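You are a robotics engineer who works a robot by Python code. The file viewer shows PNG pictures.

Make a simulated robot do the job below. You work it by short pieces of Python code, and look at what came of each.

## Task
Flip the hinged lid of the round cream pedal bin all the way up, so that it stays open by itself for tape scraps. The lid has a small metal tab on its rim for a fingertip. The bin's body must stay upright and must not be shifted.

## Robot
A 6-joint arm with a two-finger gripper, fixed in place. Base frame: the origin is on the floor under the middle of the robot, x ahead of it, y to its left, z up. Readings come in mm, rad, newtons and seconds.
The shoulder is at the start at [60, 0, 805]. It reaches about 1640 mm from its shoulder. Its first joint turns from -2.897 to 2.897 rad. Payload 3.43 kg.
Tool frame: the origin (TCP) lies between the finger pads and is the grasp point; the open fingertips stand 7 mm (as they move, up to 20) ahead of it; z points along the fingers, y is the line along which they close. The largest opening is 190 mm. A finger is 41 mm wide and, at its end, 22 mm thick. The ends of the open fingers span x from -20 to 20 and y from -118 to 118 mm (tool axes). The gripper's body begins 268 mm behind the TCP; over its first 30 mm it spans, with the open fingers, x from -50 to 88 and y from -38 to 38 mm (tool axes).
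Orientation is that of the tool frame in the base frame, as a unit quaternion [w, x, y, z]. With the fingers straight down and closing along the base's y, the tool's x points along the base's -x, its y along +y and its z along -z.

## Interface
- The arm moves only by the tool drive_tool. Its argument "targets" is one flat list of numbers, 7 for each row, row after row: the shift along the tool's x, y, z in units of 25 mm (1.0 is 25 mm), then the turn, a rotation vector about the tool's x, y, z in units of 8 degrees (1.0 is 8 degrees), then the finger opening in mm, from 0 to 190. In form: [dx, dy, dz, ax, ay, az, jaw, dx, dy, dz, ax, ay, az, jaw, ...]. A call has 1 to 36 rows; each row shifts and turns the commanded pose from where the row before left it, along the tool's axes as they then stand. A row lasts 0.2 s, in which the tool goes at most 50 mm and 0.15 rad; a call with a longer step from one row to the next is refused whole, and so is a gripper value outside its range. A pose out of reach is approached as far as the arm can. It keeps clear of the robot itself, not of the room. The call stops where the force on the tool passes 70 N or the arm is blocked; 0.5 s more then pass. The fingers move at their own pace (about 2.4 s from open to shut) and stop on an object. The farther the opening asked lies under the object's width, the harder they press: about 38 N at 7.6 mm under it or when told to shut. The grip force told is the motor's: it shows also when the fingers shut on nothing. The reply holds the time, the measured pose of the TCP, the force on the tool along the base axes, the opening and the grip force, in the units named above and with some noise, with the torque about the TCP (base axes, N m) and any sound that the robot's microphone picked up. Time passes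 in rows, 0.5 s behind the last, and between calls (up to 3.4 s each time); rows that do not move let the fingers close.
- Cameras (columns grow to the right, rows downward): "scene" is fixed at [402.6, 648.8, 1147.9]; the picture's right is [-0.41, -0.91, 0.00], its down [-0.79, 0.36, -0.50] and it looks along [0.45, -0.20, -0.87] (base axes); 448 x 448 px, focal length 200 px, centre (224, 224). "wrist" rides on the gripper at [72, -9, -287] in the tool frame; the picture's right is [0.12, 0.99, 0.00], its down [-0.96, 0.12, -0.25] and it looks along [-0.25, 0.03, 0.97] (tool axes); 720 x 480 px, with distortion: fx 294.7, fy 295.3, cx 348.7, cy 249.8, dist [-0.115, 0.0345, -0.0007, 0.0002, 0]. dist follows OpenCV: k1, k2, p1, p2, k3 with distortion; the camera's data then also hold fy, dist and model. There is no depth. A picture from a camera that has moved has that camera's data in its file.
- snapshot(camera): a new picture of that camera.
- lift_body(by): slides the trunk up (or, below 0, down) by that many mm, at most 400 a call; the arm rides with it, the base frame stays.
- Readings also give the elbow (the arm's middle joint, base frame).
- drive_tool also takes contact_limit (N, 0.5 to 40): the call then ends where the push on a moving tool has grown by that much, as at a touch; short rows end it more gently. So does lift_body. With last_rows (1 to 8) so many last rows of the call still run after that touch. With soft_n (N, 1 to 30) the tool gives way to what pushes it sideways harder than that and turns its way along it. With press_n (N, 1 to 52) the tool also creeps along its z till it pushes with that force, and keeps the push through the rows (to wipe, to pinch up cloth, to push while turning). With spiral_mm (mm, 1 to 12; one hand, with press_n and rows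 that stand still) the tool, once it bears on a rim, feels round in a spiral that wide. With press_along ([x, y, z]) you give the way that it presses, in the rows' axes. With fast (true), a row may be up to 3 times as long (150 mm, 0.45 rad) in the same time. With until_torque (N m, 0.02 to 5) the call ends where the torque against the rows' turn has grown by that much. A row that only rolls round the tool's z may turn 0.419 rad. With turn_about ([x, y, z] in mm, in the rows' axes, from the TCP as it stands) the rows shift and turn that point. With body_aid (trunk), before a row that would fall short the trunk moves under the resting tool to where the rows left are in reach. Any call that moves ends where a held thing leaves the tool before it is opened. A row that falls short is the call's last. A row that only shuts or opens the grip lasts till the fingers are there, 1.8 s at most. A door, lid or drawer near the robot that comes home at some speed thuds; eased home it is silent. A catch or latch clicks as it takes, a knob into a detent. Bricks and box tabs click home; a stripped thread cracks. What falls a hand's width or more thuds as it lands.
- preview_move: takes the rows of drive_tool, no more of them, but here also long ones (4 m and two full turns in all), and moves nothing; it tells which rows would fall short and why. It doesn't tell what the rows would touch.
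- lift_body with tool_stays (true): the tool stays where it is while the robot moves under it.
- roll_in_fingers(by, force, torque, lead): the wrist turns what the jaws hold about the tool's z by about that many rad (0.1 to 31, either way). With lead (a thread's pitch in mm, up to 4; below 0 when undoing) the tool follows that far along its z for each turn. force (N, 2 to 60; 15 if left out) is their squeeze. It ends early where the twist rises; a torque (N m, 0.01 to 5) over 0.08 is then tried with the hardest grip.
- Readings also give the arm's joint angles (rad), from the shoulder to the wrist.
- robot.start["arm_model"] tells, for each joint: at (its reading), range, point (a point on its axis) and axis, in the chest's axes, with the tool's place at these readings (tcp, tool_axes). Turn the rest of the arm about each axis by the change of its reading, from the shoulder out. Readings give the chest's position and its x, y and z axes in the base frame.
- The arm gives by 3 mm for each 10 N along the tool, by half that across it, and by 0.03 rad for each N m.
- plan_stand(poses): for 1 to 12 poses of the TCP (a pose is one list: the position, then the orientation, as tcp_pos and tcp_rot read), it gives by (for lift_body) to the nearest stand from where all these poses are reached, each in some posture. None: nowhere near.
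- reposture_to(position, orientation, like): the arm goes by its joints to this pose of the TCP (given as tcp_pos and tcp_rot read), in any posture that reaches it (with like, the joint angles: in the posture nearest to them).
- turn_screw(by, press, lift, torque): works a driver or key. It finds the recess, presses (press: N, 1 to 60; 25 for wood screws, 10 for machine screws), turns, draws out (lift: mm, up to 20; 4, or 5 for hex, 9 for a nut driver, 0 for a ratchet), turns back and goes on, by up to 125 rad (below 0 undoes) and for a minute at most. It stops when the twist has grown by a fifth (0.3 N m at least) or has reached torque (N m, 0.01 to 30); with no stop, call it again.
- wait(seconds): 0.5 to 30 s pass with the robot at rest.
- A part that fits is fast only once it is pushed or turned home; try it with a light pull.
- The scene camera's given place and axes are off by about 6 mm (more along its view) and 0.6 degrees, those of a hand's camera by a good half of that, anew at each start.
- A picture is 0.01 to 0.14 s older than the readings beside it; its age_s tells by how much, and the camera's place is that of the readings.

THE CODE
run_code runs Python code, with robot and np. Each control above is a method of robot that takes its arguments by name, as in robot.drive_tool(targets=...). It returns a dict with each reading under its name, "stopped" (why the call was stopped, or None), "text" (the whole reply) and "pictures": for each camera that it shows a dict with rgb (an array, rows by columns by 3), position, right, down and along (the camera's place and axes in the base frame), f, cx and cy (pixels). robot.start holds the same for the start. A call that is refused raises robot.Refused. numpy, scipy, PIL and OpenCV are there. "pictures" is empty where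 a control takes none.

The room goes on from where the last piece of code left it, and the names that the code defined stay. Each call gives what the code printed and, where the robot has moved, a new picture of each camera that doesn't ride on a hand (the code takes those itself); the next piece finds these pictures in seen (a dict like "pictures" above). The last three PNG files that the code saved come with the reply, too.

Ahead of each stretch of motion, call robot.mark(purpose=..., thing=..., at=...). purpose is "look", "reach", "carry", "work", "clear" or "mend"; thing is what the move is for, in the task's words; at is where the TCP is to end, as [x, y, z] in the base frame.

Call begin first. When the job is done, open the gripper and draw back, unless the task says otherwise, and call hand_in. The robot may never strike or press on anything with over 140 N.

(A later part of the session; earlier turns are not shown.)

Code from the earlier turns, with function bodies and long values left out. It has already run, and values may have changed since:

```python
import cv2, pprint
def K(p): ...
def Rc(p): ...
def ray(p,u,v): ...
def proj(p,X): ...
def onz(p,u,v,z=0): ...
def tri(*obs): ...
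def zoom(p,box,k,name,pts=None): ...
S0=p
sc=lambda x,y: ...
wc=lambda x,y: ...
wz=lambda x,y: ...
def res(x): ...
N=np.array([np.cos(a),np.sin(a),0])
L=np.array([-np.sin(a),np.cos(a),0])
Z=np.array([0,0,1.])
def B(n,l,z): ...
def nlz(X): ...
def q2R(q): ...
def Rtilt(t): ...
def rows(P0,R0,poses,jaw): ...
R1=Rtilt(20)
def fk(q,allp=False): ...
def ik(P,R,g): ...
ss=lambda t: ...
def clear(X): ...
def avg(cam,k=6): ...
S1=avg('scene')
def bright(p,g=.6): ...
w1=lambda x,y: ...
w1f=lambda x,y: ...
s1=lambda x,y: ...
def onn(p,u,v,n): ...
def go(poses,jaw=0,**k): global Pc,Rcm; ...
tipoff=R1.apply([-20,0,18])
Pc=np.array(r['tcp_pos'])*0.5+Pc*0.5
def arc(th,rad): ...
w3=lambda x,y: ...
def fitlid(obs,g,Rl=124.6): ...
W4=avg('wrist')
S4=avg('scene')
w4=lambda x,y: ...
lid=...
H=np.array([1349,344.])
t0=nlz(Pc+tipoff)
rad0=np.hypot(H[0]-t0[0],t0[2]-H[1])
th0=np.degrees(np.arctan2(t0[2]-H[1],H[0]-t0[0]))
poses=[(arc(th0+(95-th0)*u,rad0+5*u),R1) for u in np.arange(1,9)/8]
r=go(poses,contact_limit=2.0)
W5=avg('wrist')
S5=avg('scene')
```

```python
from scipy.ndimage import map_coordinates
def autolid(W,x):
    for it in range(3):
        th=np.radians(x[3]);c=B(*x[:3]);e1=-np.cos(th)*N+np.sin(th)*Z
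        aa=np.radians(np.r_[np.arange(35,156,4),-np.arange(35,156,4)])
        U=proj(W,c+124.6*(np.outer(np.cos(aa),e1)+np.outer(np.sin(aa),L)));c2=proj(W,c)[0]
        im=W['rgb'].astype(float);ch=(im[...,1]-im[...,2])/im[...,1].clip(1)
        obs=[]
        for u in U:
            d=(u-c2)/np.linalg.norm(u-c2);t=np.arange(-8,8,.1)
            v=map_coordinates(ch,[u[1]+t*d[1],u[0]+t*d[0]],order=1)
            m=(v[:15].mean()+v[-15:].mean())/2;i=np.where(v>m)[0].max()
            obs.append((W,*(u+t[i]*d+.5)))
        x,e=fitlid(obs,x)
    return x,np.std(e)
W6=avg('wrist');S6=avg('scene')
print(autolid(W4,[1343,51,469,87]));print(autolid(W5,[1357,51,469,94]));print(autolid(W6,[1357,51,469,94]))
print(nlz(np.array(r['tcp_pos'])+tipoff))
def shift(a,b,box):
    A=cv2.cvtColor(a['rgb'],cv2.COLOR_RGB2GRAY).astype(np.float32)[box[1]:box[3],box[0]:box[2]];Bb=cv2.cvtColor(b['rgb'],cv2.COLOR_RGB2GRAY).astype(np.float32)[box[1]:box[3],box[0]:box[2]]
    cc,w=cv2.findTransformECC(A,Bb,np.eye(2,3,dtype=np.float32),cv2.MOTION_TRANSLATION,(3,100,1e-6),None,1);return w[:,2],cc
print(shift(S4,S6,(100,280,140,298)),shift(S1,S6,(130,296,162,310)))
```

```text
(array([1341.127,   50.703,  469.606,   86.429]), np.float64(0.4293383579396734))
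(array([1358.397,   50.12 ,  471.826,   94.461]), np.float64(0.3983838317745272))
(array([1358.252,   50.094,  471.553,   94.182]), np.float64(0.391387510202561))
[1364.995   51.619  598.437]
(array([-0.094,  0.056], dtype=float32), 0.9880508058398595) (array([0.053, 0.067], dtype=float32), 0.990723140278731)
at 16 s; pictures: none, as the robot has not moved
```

```python
Pc=np.array(r['tcp_pos'])
t0=nlz(Pc+tipoff);rad0=np.hypot(H[0]-t0[0],t0[2]-H[1]);th0=np.degrees(np.arctan2(t0[2]-H[1],H[0]-t0[0]));print(t0,rad0,th0)
poses=[(arc(th0+(100.5-th0)*u,rad0+3*u),R1) for u in np.arange(1,12)/11]
robot.mark(purpose='work',thing="hinged lid of the pedal bin",at=[float(x) for x in poses[-1][0]])
r=go(poses,contact_limit=2.2)
W7=avg('wrist');S7=avg('scene')
zoom(bright(W7,.8),(0,0,720,480),2,'w.png');zoom(S7,(20,175,195,350),6,'a.png')
print(nlz(np.array(r['tcp_pos'])+tipoff))
print(shift(S4,S7,(100,280,140,298)),shift(S1,S7,(130,296,162,310)))
print(autolid(W7,[1368,51,469,99]))
```

```text
[1364.995   51.619  598.437] 254.93975104305585 93.59712058134346
time: 17.2
tcp_pos: [912.2, 984.8, 586.2]
tcp_rot: [0.532, -0.311, 0.756, 0.22]
wrist_force: [-0.8, -1.0, 0.4]
ft_torque: [0.01, -0.02, 0.03]
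grip_width: 0.1
grip_force: 31.0
joint angles: [-0.888, 0.998, 0.0, 1.63, 0.152, -0.717, -0.079]
elbow: [451.3, 480.9, 1148.2]
joints allow a turn about the tool's z of: [2.967, -2.793]
trunk travel left (down, up): [-180.0, 60.0]
chest position: [-0.2, -0.1, 805.2]
chest axes: [[1.0, 0.0, -0.0001], [0.0, 1.0, -0.0004], [0.0001, 0.0004, 1.0]]
stopped in row 2: the force on the tool changed by as much as was asked; the commanded pose now lies on the row's line, as far along as the tool got
nlz [1341.382   51.336  586.2  ] F [-1.273 -0.141  0.4  ]
[1365.136   51.336  598.837]
(array([-0.144,  0.08 ], dtype=float32), 0.9816122842643061) (array([0.007, 0.098], dtype=float32), 0.9884158850996015)
(array([1357.743,   49.833,  470.371,   93.361]), np.float64(0.37882286597791476))
at 17 s; pictures: scene, w.png, a.png
```

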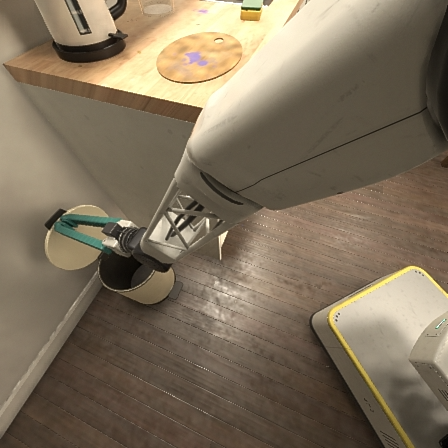

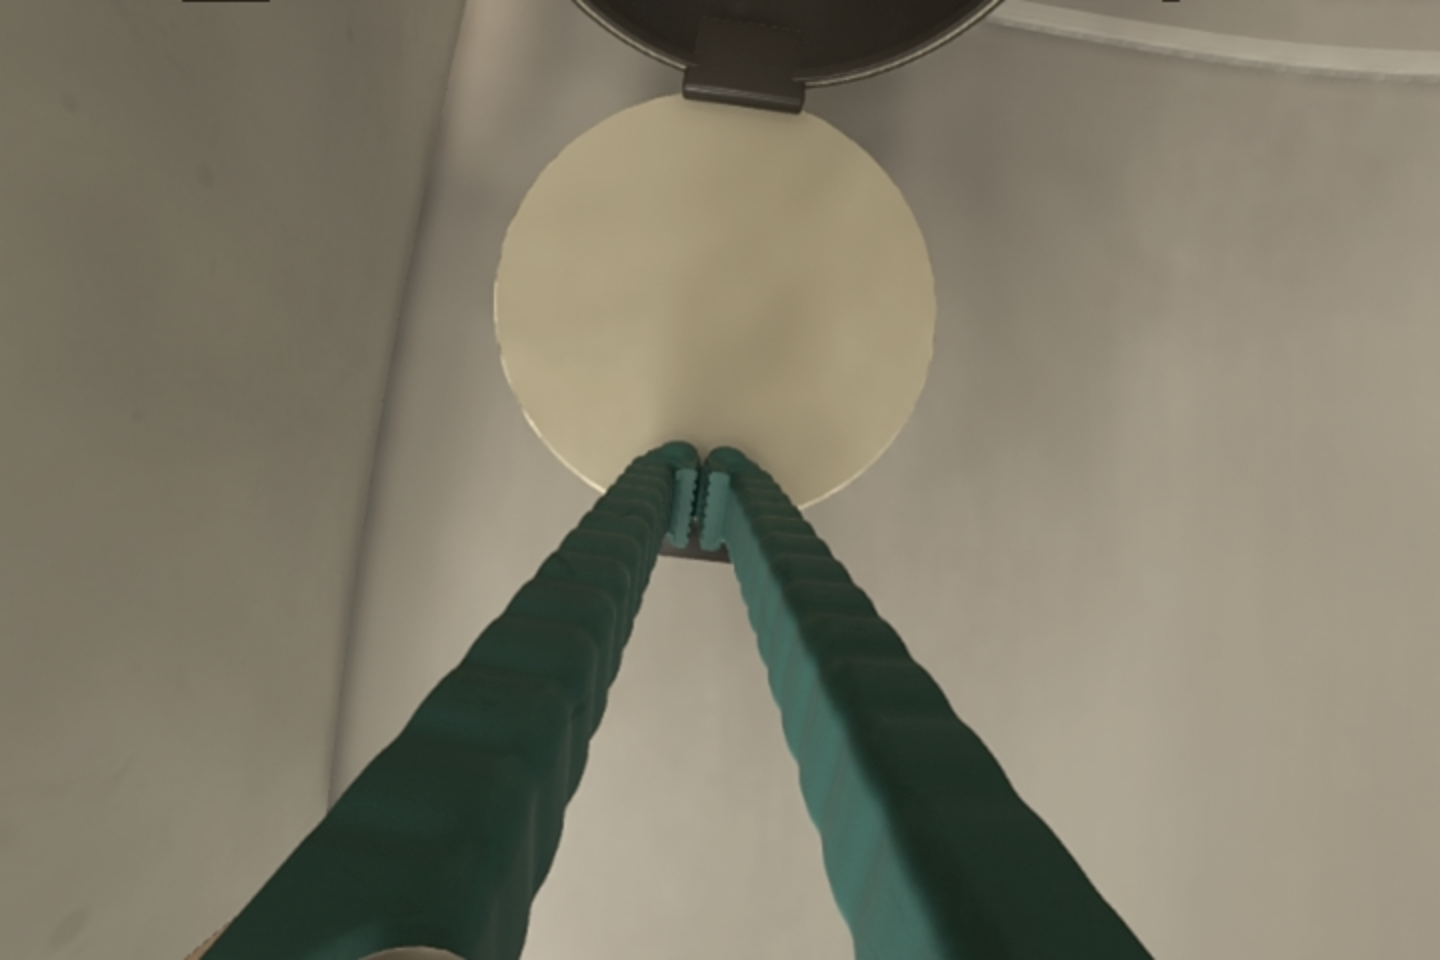

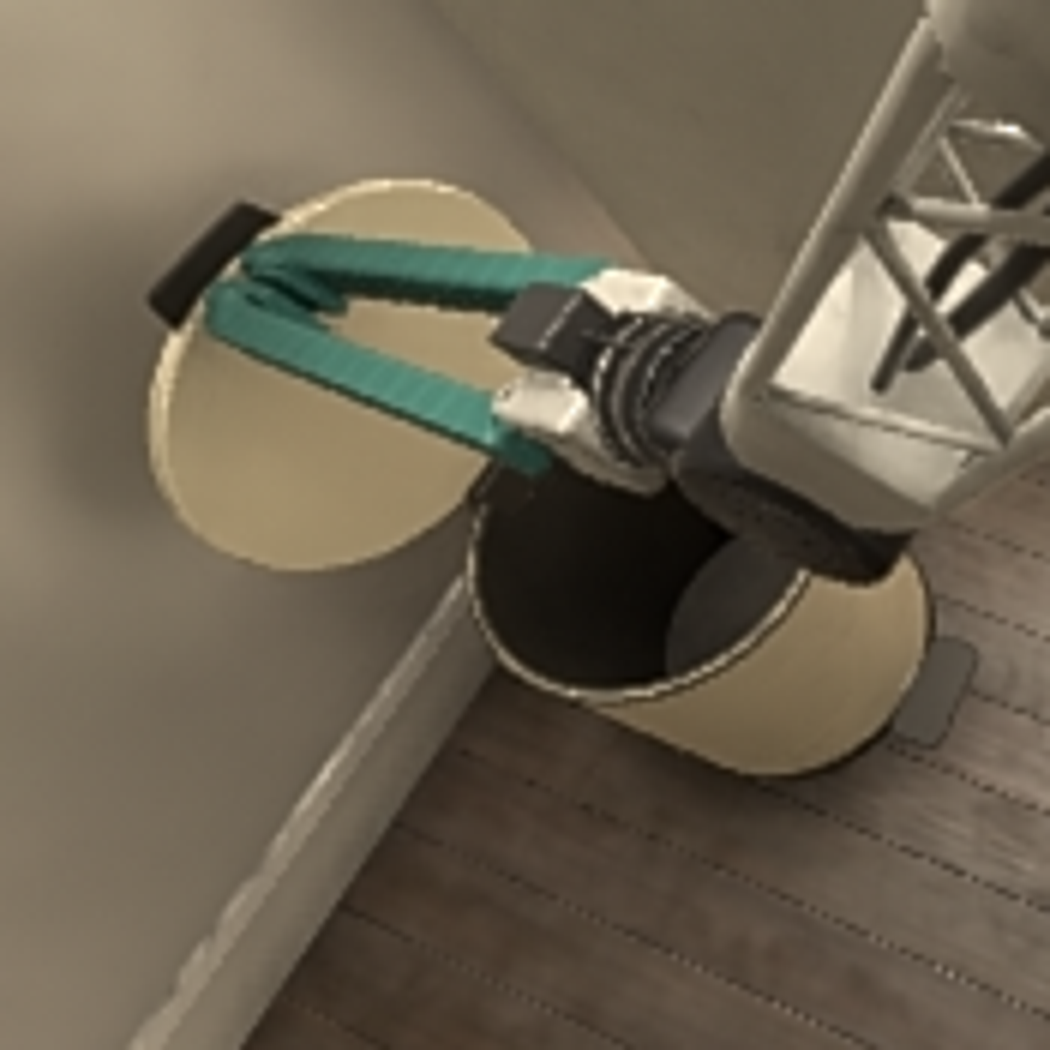

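```python
rw=robot.wait(seconds=0.8);print(rw['text']);print(nlz(np.array(rw['wrist_force'])))
S8=avg('scene')
print('lid',shift(S6,S8,(42,240,75,274)),'tab',shift(S6,S8,(42,205,58,220)),'rim',shift(S4,S8,(100,280,140,298)))
```

```text
time: 18.0
tcp_pos: [912.1, 984.8, 585.7]
tcp_rot: [0.532, -0.312, 0.756, 0.22]
wrist_force: [0.2, 0.7, 0.2]
mean force: [-0.17, -0.25, 0.51]
ft_torque: [0.03, -0.03, -0.03]
grip_width: 0.1
grip_force: 30.7
joint angles: [-0.888, 0.998, 0.0, 1.63, 0.152, -0.717, -0.079]
elbow: [451.3, 480.9, 1148.2]
trunk travel left (down, up): [-180.0, 60.0]
chest position: [-0.2, -0.1, 805.2]
chest axes: [[1.0, -0.0001, -0.0001], [0.0001, 1.0, -0.0004], [0.0001, 0.0004, 1.0]]
[0.636 0.354 0.2  ]
lid (array([-0.02 , -0.029], dtype=float32), 0.9972011189777186) tab (array([-0.03 , -0.007], dtype=float32), 0.9997123829899159) rim (array([-0.145,  0.081], dtype=float32), 0.9819752063637709)
at 18 s; pictures: scene
```

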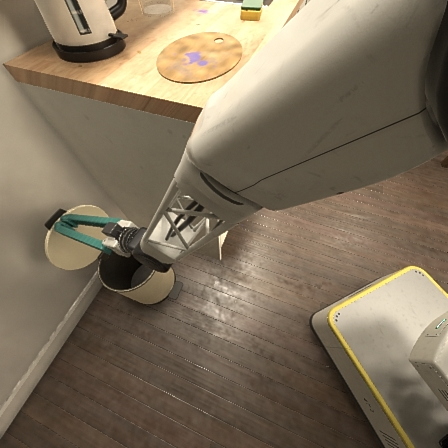

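```python
for nm,S in (('S5',S5),('S6',S6),('S7',S7),('S8',S8)):
    print(nm,'rim',shift(S5,S,(97,262,140,298))[0],'base',shift(S5,S,(130,280,186,310))[0],'lid',shift(S5,S,(42,240,90,274))[0],'floor',shift(S5,S,(20,330,80,400))[0],'hand',shift(S5,S,(100,218,135,250))[0])
g=lambda S:cv2.cvtColor(S['rgb'],cv2.COLOR_RGB2GRAY).astype(np.float32)
def tabc(S,c):
    G=cv2.resize(g(S),None,fx=8,fy=8,interpolation=cv2.INTER_CUBIC)
    m=(G<60).astype(np.uint8);k,lab,st,ce=cv2.connectedComponentsWithStats(m);i=lab[int(c[1]*8),int(c[0]*8)];return ce[i]/8,st[i,4]/64
c4=tabc(S4,(20+262/6,175+280/6));c6=tabc(S8,(20+212/6,175+263/6));print(c4,c6,c6[0]-c4[0])
tb=lambda th:proj(S4,B(H[0]-258*np.cos(np.radians(th)),51,H[1]+258*np.sin(np.radians(th))))[0]
for t in (93,93.6,94,94.5,95):print(t,tb(t)-tb(87.03))
```

```text
S5 rim [-0.  0.] base [-0. -0.] lid [0. 0.] floor [-0.  0.] hand [-0. -0.]
S6 rim [ 0.001 -0.002] base [ 0.    -0.001] lid [0.002 0.001] floor [-0.001  0.001] hand [-0.002 -0.003]
S7 rim [-0.033  0.041] base [-0.028  0.01 ] lid [ 0.053 -0.109] floor [-0.005  0.011] hand [-0.096 -0.272]
S8 rim [-0.042  0.032] base [-0.028  0.007] lid [ 0.019 -0.076] floor [-0.001  0.004] hand [-0.071 -0.162]
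(array([ 62.405, 221.906]), np.float64(119.75)) (array([ 54.407, 218.819]), np.float64(146.015625)) [-7.998 -3.087]
93 [-6.669 -2.565]
93.6 [-7.298 -2.795]
94 [-7.713 -2.946]
94.5 [-8.226 -3.13 ]
95 [-8.734 -3.312]
at 18 s; pictures: none, as the robot has not moved
```

```python
Pc=np.array(rw['tcp_pos'])
t0=nlz(Pc+tipoff);rad0=np.hypot(H[0]-t0[0],t0[2]-H[1]);th0=np.degrees(np.arctan2(t0[2]-H[1],H[0]-t0[0]));print(t0,rad0,th0)
poses=[(arc(th0+1.8*u,rad0),R1) for u in np.arange(1,6)/5]
robot.mark(purpose='work',thing="hinged lid of the pedal bin",at=[float(x) for x in poses[-1][0]])
r=go(poses,contact_limit=4)
W9=avg('wrist');S9=avg('scene')
zoom(bright(W9,.8),(0,0,720,480),2,'w.png');zoom(S9,(20,175,195,350),6,'a.png')
print(nlz(np.array(r['tcp_pos'])+tipoff))
S=S9;print('rim',shift(S5,S,(97,262,140,298))[0],'base',shift(S5,S,(130,280,186,310))[0],'tab',shift(S5,S,(42,205,58,220))[0],'hand',shift(S5,S,(100,218,135,250))[0])
print(autolid(W9,[1360,51,469,95]))
```

```text
[1365.066   51.407  598.337] 254.84439605434218 93.61439746708409
time: 19.1
tcp_pos: [912.2, 984.8, 586.2]
tcp_rot: [0.532, -0.311, 0.756, 0.22]
wrist_force: [-0.8, -0.8, 0.0]
ft_torque: [0.0, -0.04, 0.01]
grip_width: 0.1
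grip_force: 31.9
joint angles: [-0.888, 0.997, 0.0, 1.63, 0.152, -0.717, -0.079]
elbow: [451.3, 480.9, 1148.2]
joints allow a turn about the tool's z of: [2.967, -2.793]
trunk travel left (down, up): [-180.0, 60.0]
chest position: [-0.2, -0.1, 805.2]
chest axes: [[1.0, 0.0, -0.0001], [0.0, 1.0, -0.0004], [0.0001, 0.0004, 1.0]]
stopped in row 3: the force on the tool changed by as much as was asked; the commanded pose now lies on the row's line, as far along as the tool got
nlz [1341.382   51.336  586.2  ] F [-1.131 -0.     0.   ]
[1365.136   51.336  598.837]
rim [-0.052  0.041] base [-0.024  0.005] tab [-0.025 -0.004] hand [-0.211 -0.282]
(array([1358.165,   49.937,  470.727,   93.857]), np.float64(0.4065955966170139))
at 19 s; pictures: scene, w.png, a.png
```

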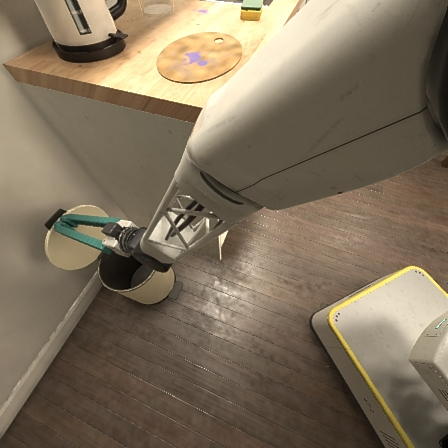

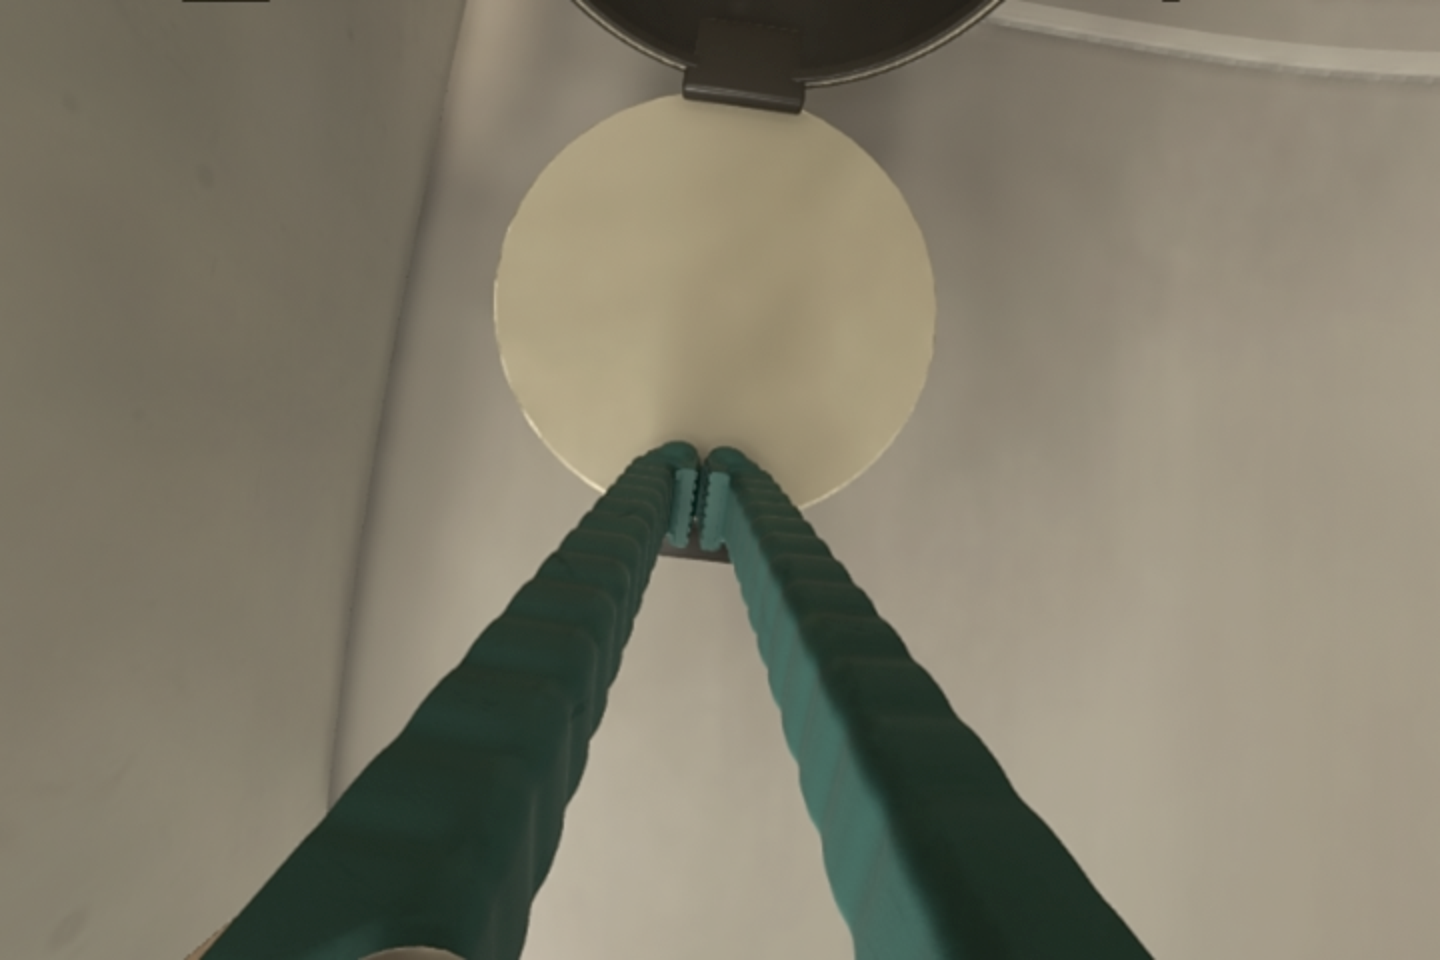

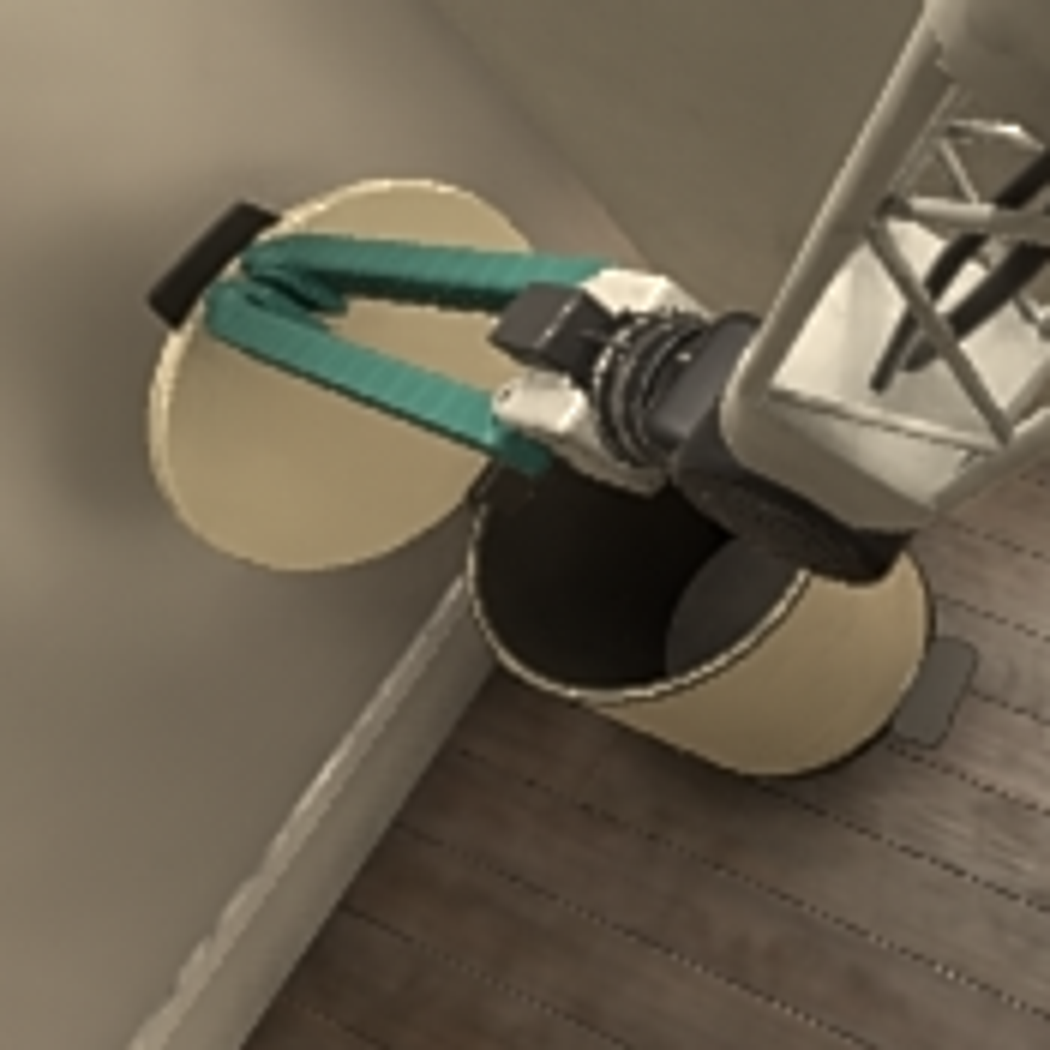

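```python
Pc=np.array(r['tcp_pos']);Pa=Pc.copy();Pe=B(1020,55,640)
robot.mark(purpose='clear',thing="hinged lid of the pedal bin",at=[float(x) for x in Pe])
r=go([(Pa-N*45*u,R1) for u in (.15,.45,.8,1)])
S=robot.snapshot(camera='scene')['pictures']['scene']
d,cc=shift(S5,S,(42,240,75,274));print(d,cc)
if np.linalg.norm(d)<1 and cc>.9:
    Pa=Pc.copy();Cc=B(1160,53,586)
    r=go([((1-u)**2*Pa+2*u*(1-u)*Cc+u*u*Pe,R1) for u in ss(np.arange(1,14)/13)],jaw=190)
W10=avg('wrist');S10=avg('scene')
zoom(bright(W10,.8),(0,0,720,480),2,'w.png');zoom(S10,(20,175,195,350),6,'a.png')
print('lid',shift(S5,S10,(42,240,75,274)),'base',shift(S0,S10,(130,296,162,310)))
```

```text
time: 20.2
tcp_pos: [880.5, 951.6, 585.5]
tcp_rot: [0.532, -0.311, 0.756, 0.22]
wrist_force: [-1.7, 0.0, -0.5]
ft_torque: [0.01, -0.01, 0.03]
grip_width: 0.1
grip_force: 31.1
joint angles: [-0.894, 0.965, 0.0, 1.742, 0.145, -0.796, -0.063]
elbow: [442.4, 475.1, 1167.8]
joints allow a turn about the tool's z of: [2.967, -2.967]
trunk travel left (down, up): [-180.0, 60.0]
chest position: [-0.2, -0.1, 805.2]
chest axes: [[1.0, 0.0, -0.0001], [0.0, 1.0, -0.0004], [0.0001, 0.0004, 1.0]]
nlz [1295.49    50.275  585.5  ] F [-1.202  1.202 -0.5  ]
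[-0.037 -0.077] 0.9856733571774848
time: 23.3
tcp_pos: [683.2, 760.0, 637.9]
tcp_rot: [0.53, -0.314, 0.756, 0.221]
wrist_force: [0.4, 0.5, 1.8]
ft_torque: [0.0, 0.02, 0.03]
grip_width: 190.1
grip_force: 0.0
joint angles: [-0.946, 0.754, 0.0, 2.332, 0.162, -1.169, -0.01]
elbow: [364.5, 421.9, 1288.1]
joints allow a turn about the tool's z of: [2.967, -2.967]
trunk travel left (down, up): [-180.0, 60.0]
chest position: [-0.3, -0.2, 805.2]
chest axes: [[1.0, 0.0, 0.0], [0.0, 1.0, -0.0003], [0.0, 0.0003, 1.0]]
nlz [1020.497   54.306  637.9  ] F [0.636 0.071 1.8  ]
lid (array([ 0.01 , -0.069], dtype=float32), 0.9702337567564789) base (array([-0.4  ,  0.728], dtype=float32), 0.5981509472876361)
at 23 s; pictures: scene, w.png, a.png
```

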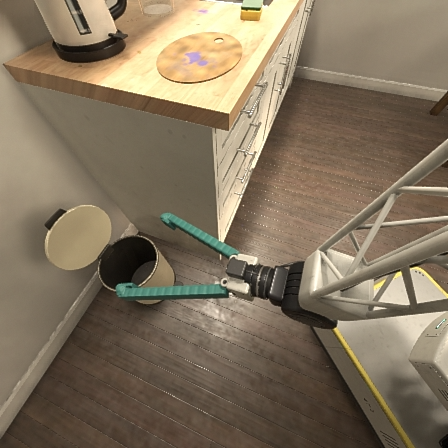

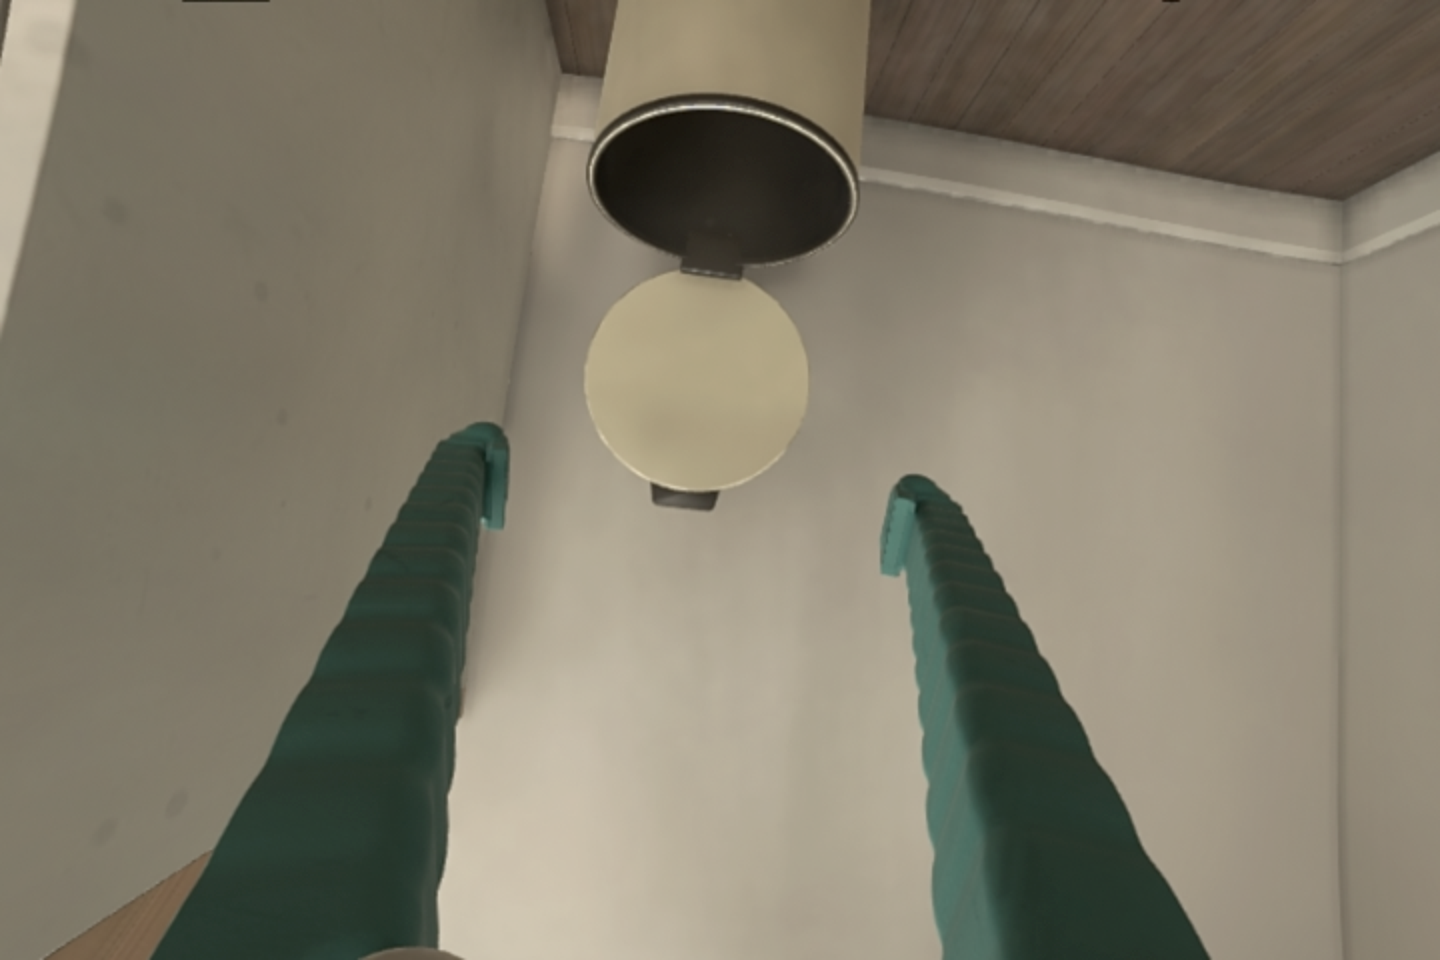

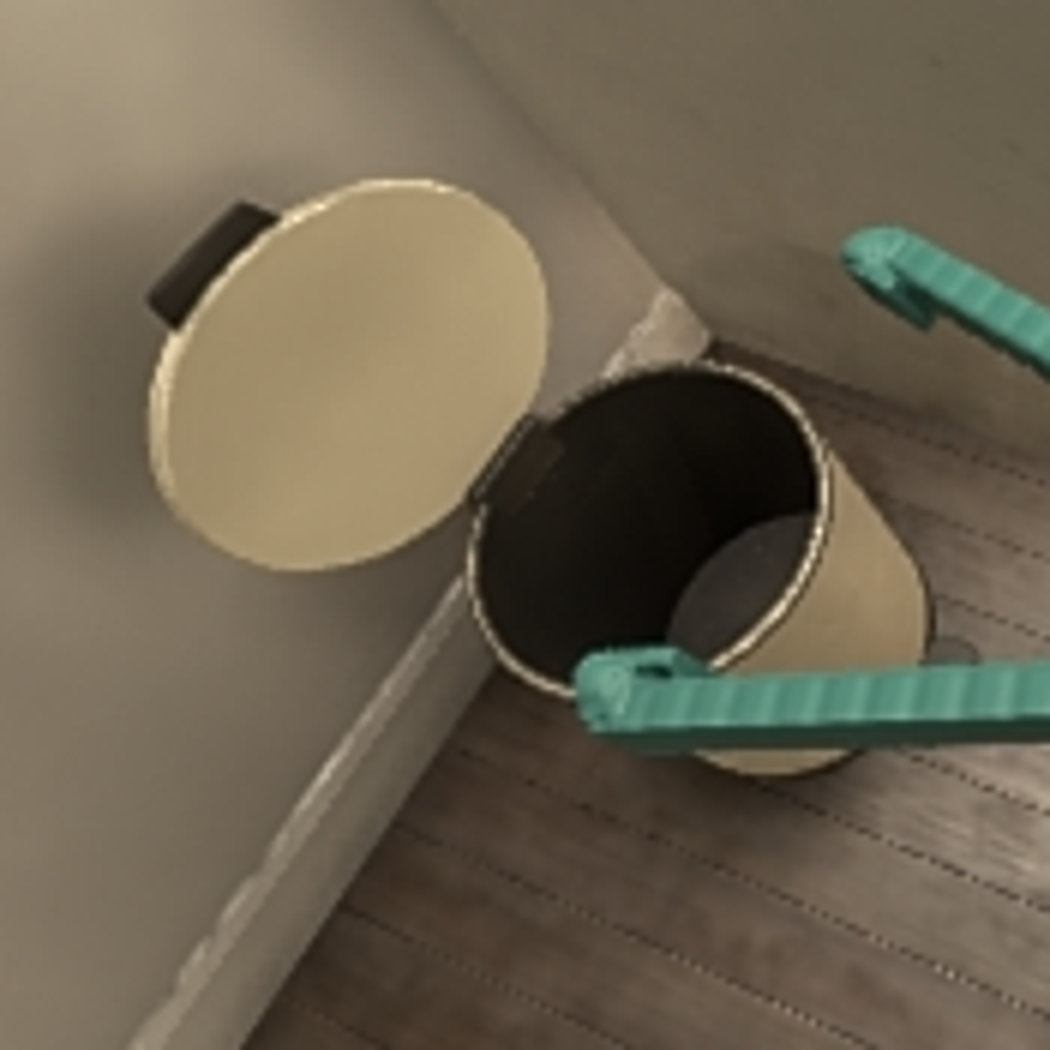

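```python
S11=avg('scene')
print('lid',shift(S5,S11,(42,240,75,274)))
print('body side',shift(S0,S11,(162,250,184,283)),'foot',shift(S0,S11,(136,301,165,310)))
```

```text
lid (array([ 0.006, -0.051], dtype=float32), 0.9703433471469879)
body side (array([0.024, 0.158], dtype=float32), 0.9856937284228966) foot (array([-0.149,  0.235], dtype=float32), 0.9552652513711203)
at 23 s; pictures: none, as the robot has not moved
```

Request:
hand_in()

```text
Handed in.
```

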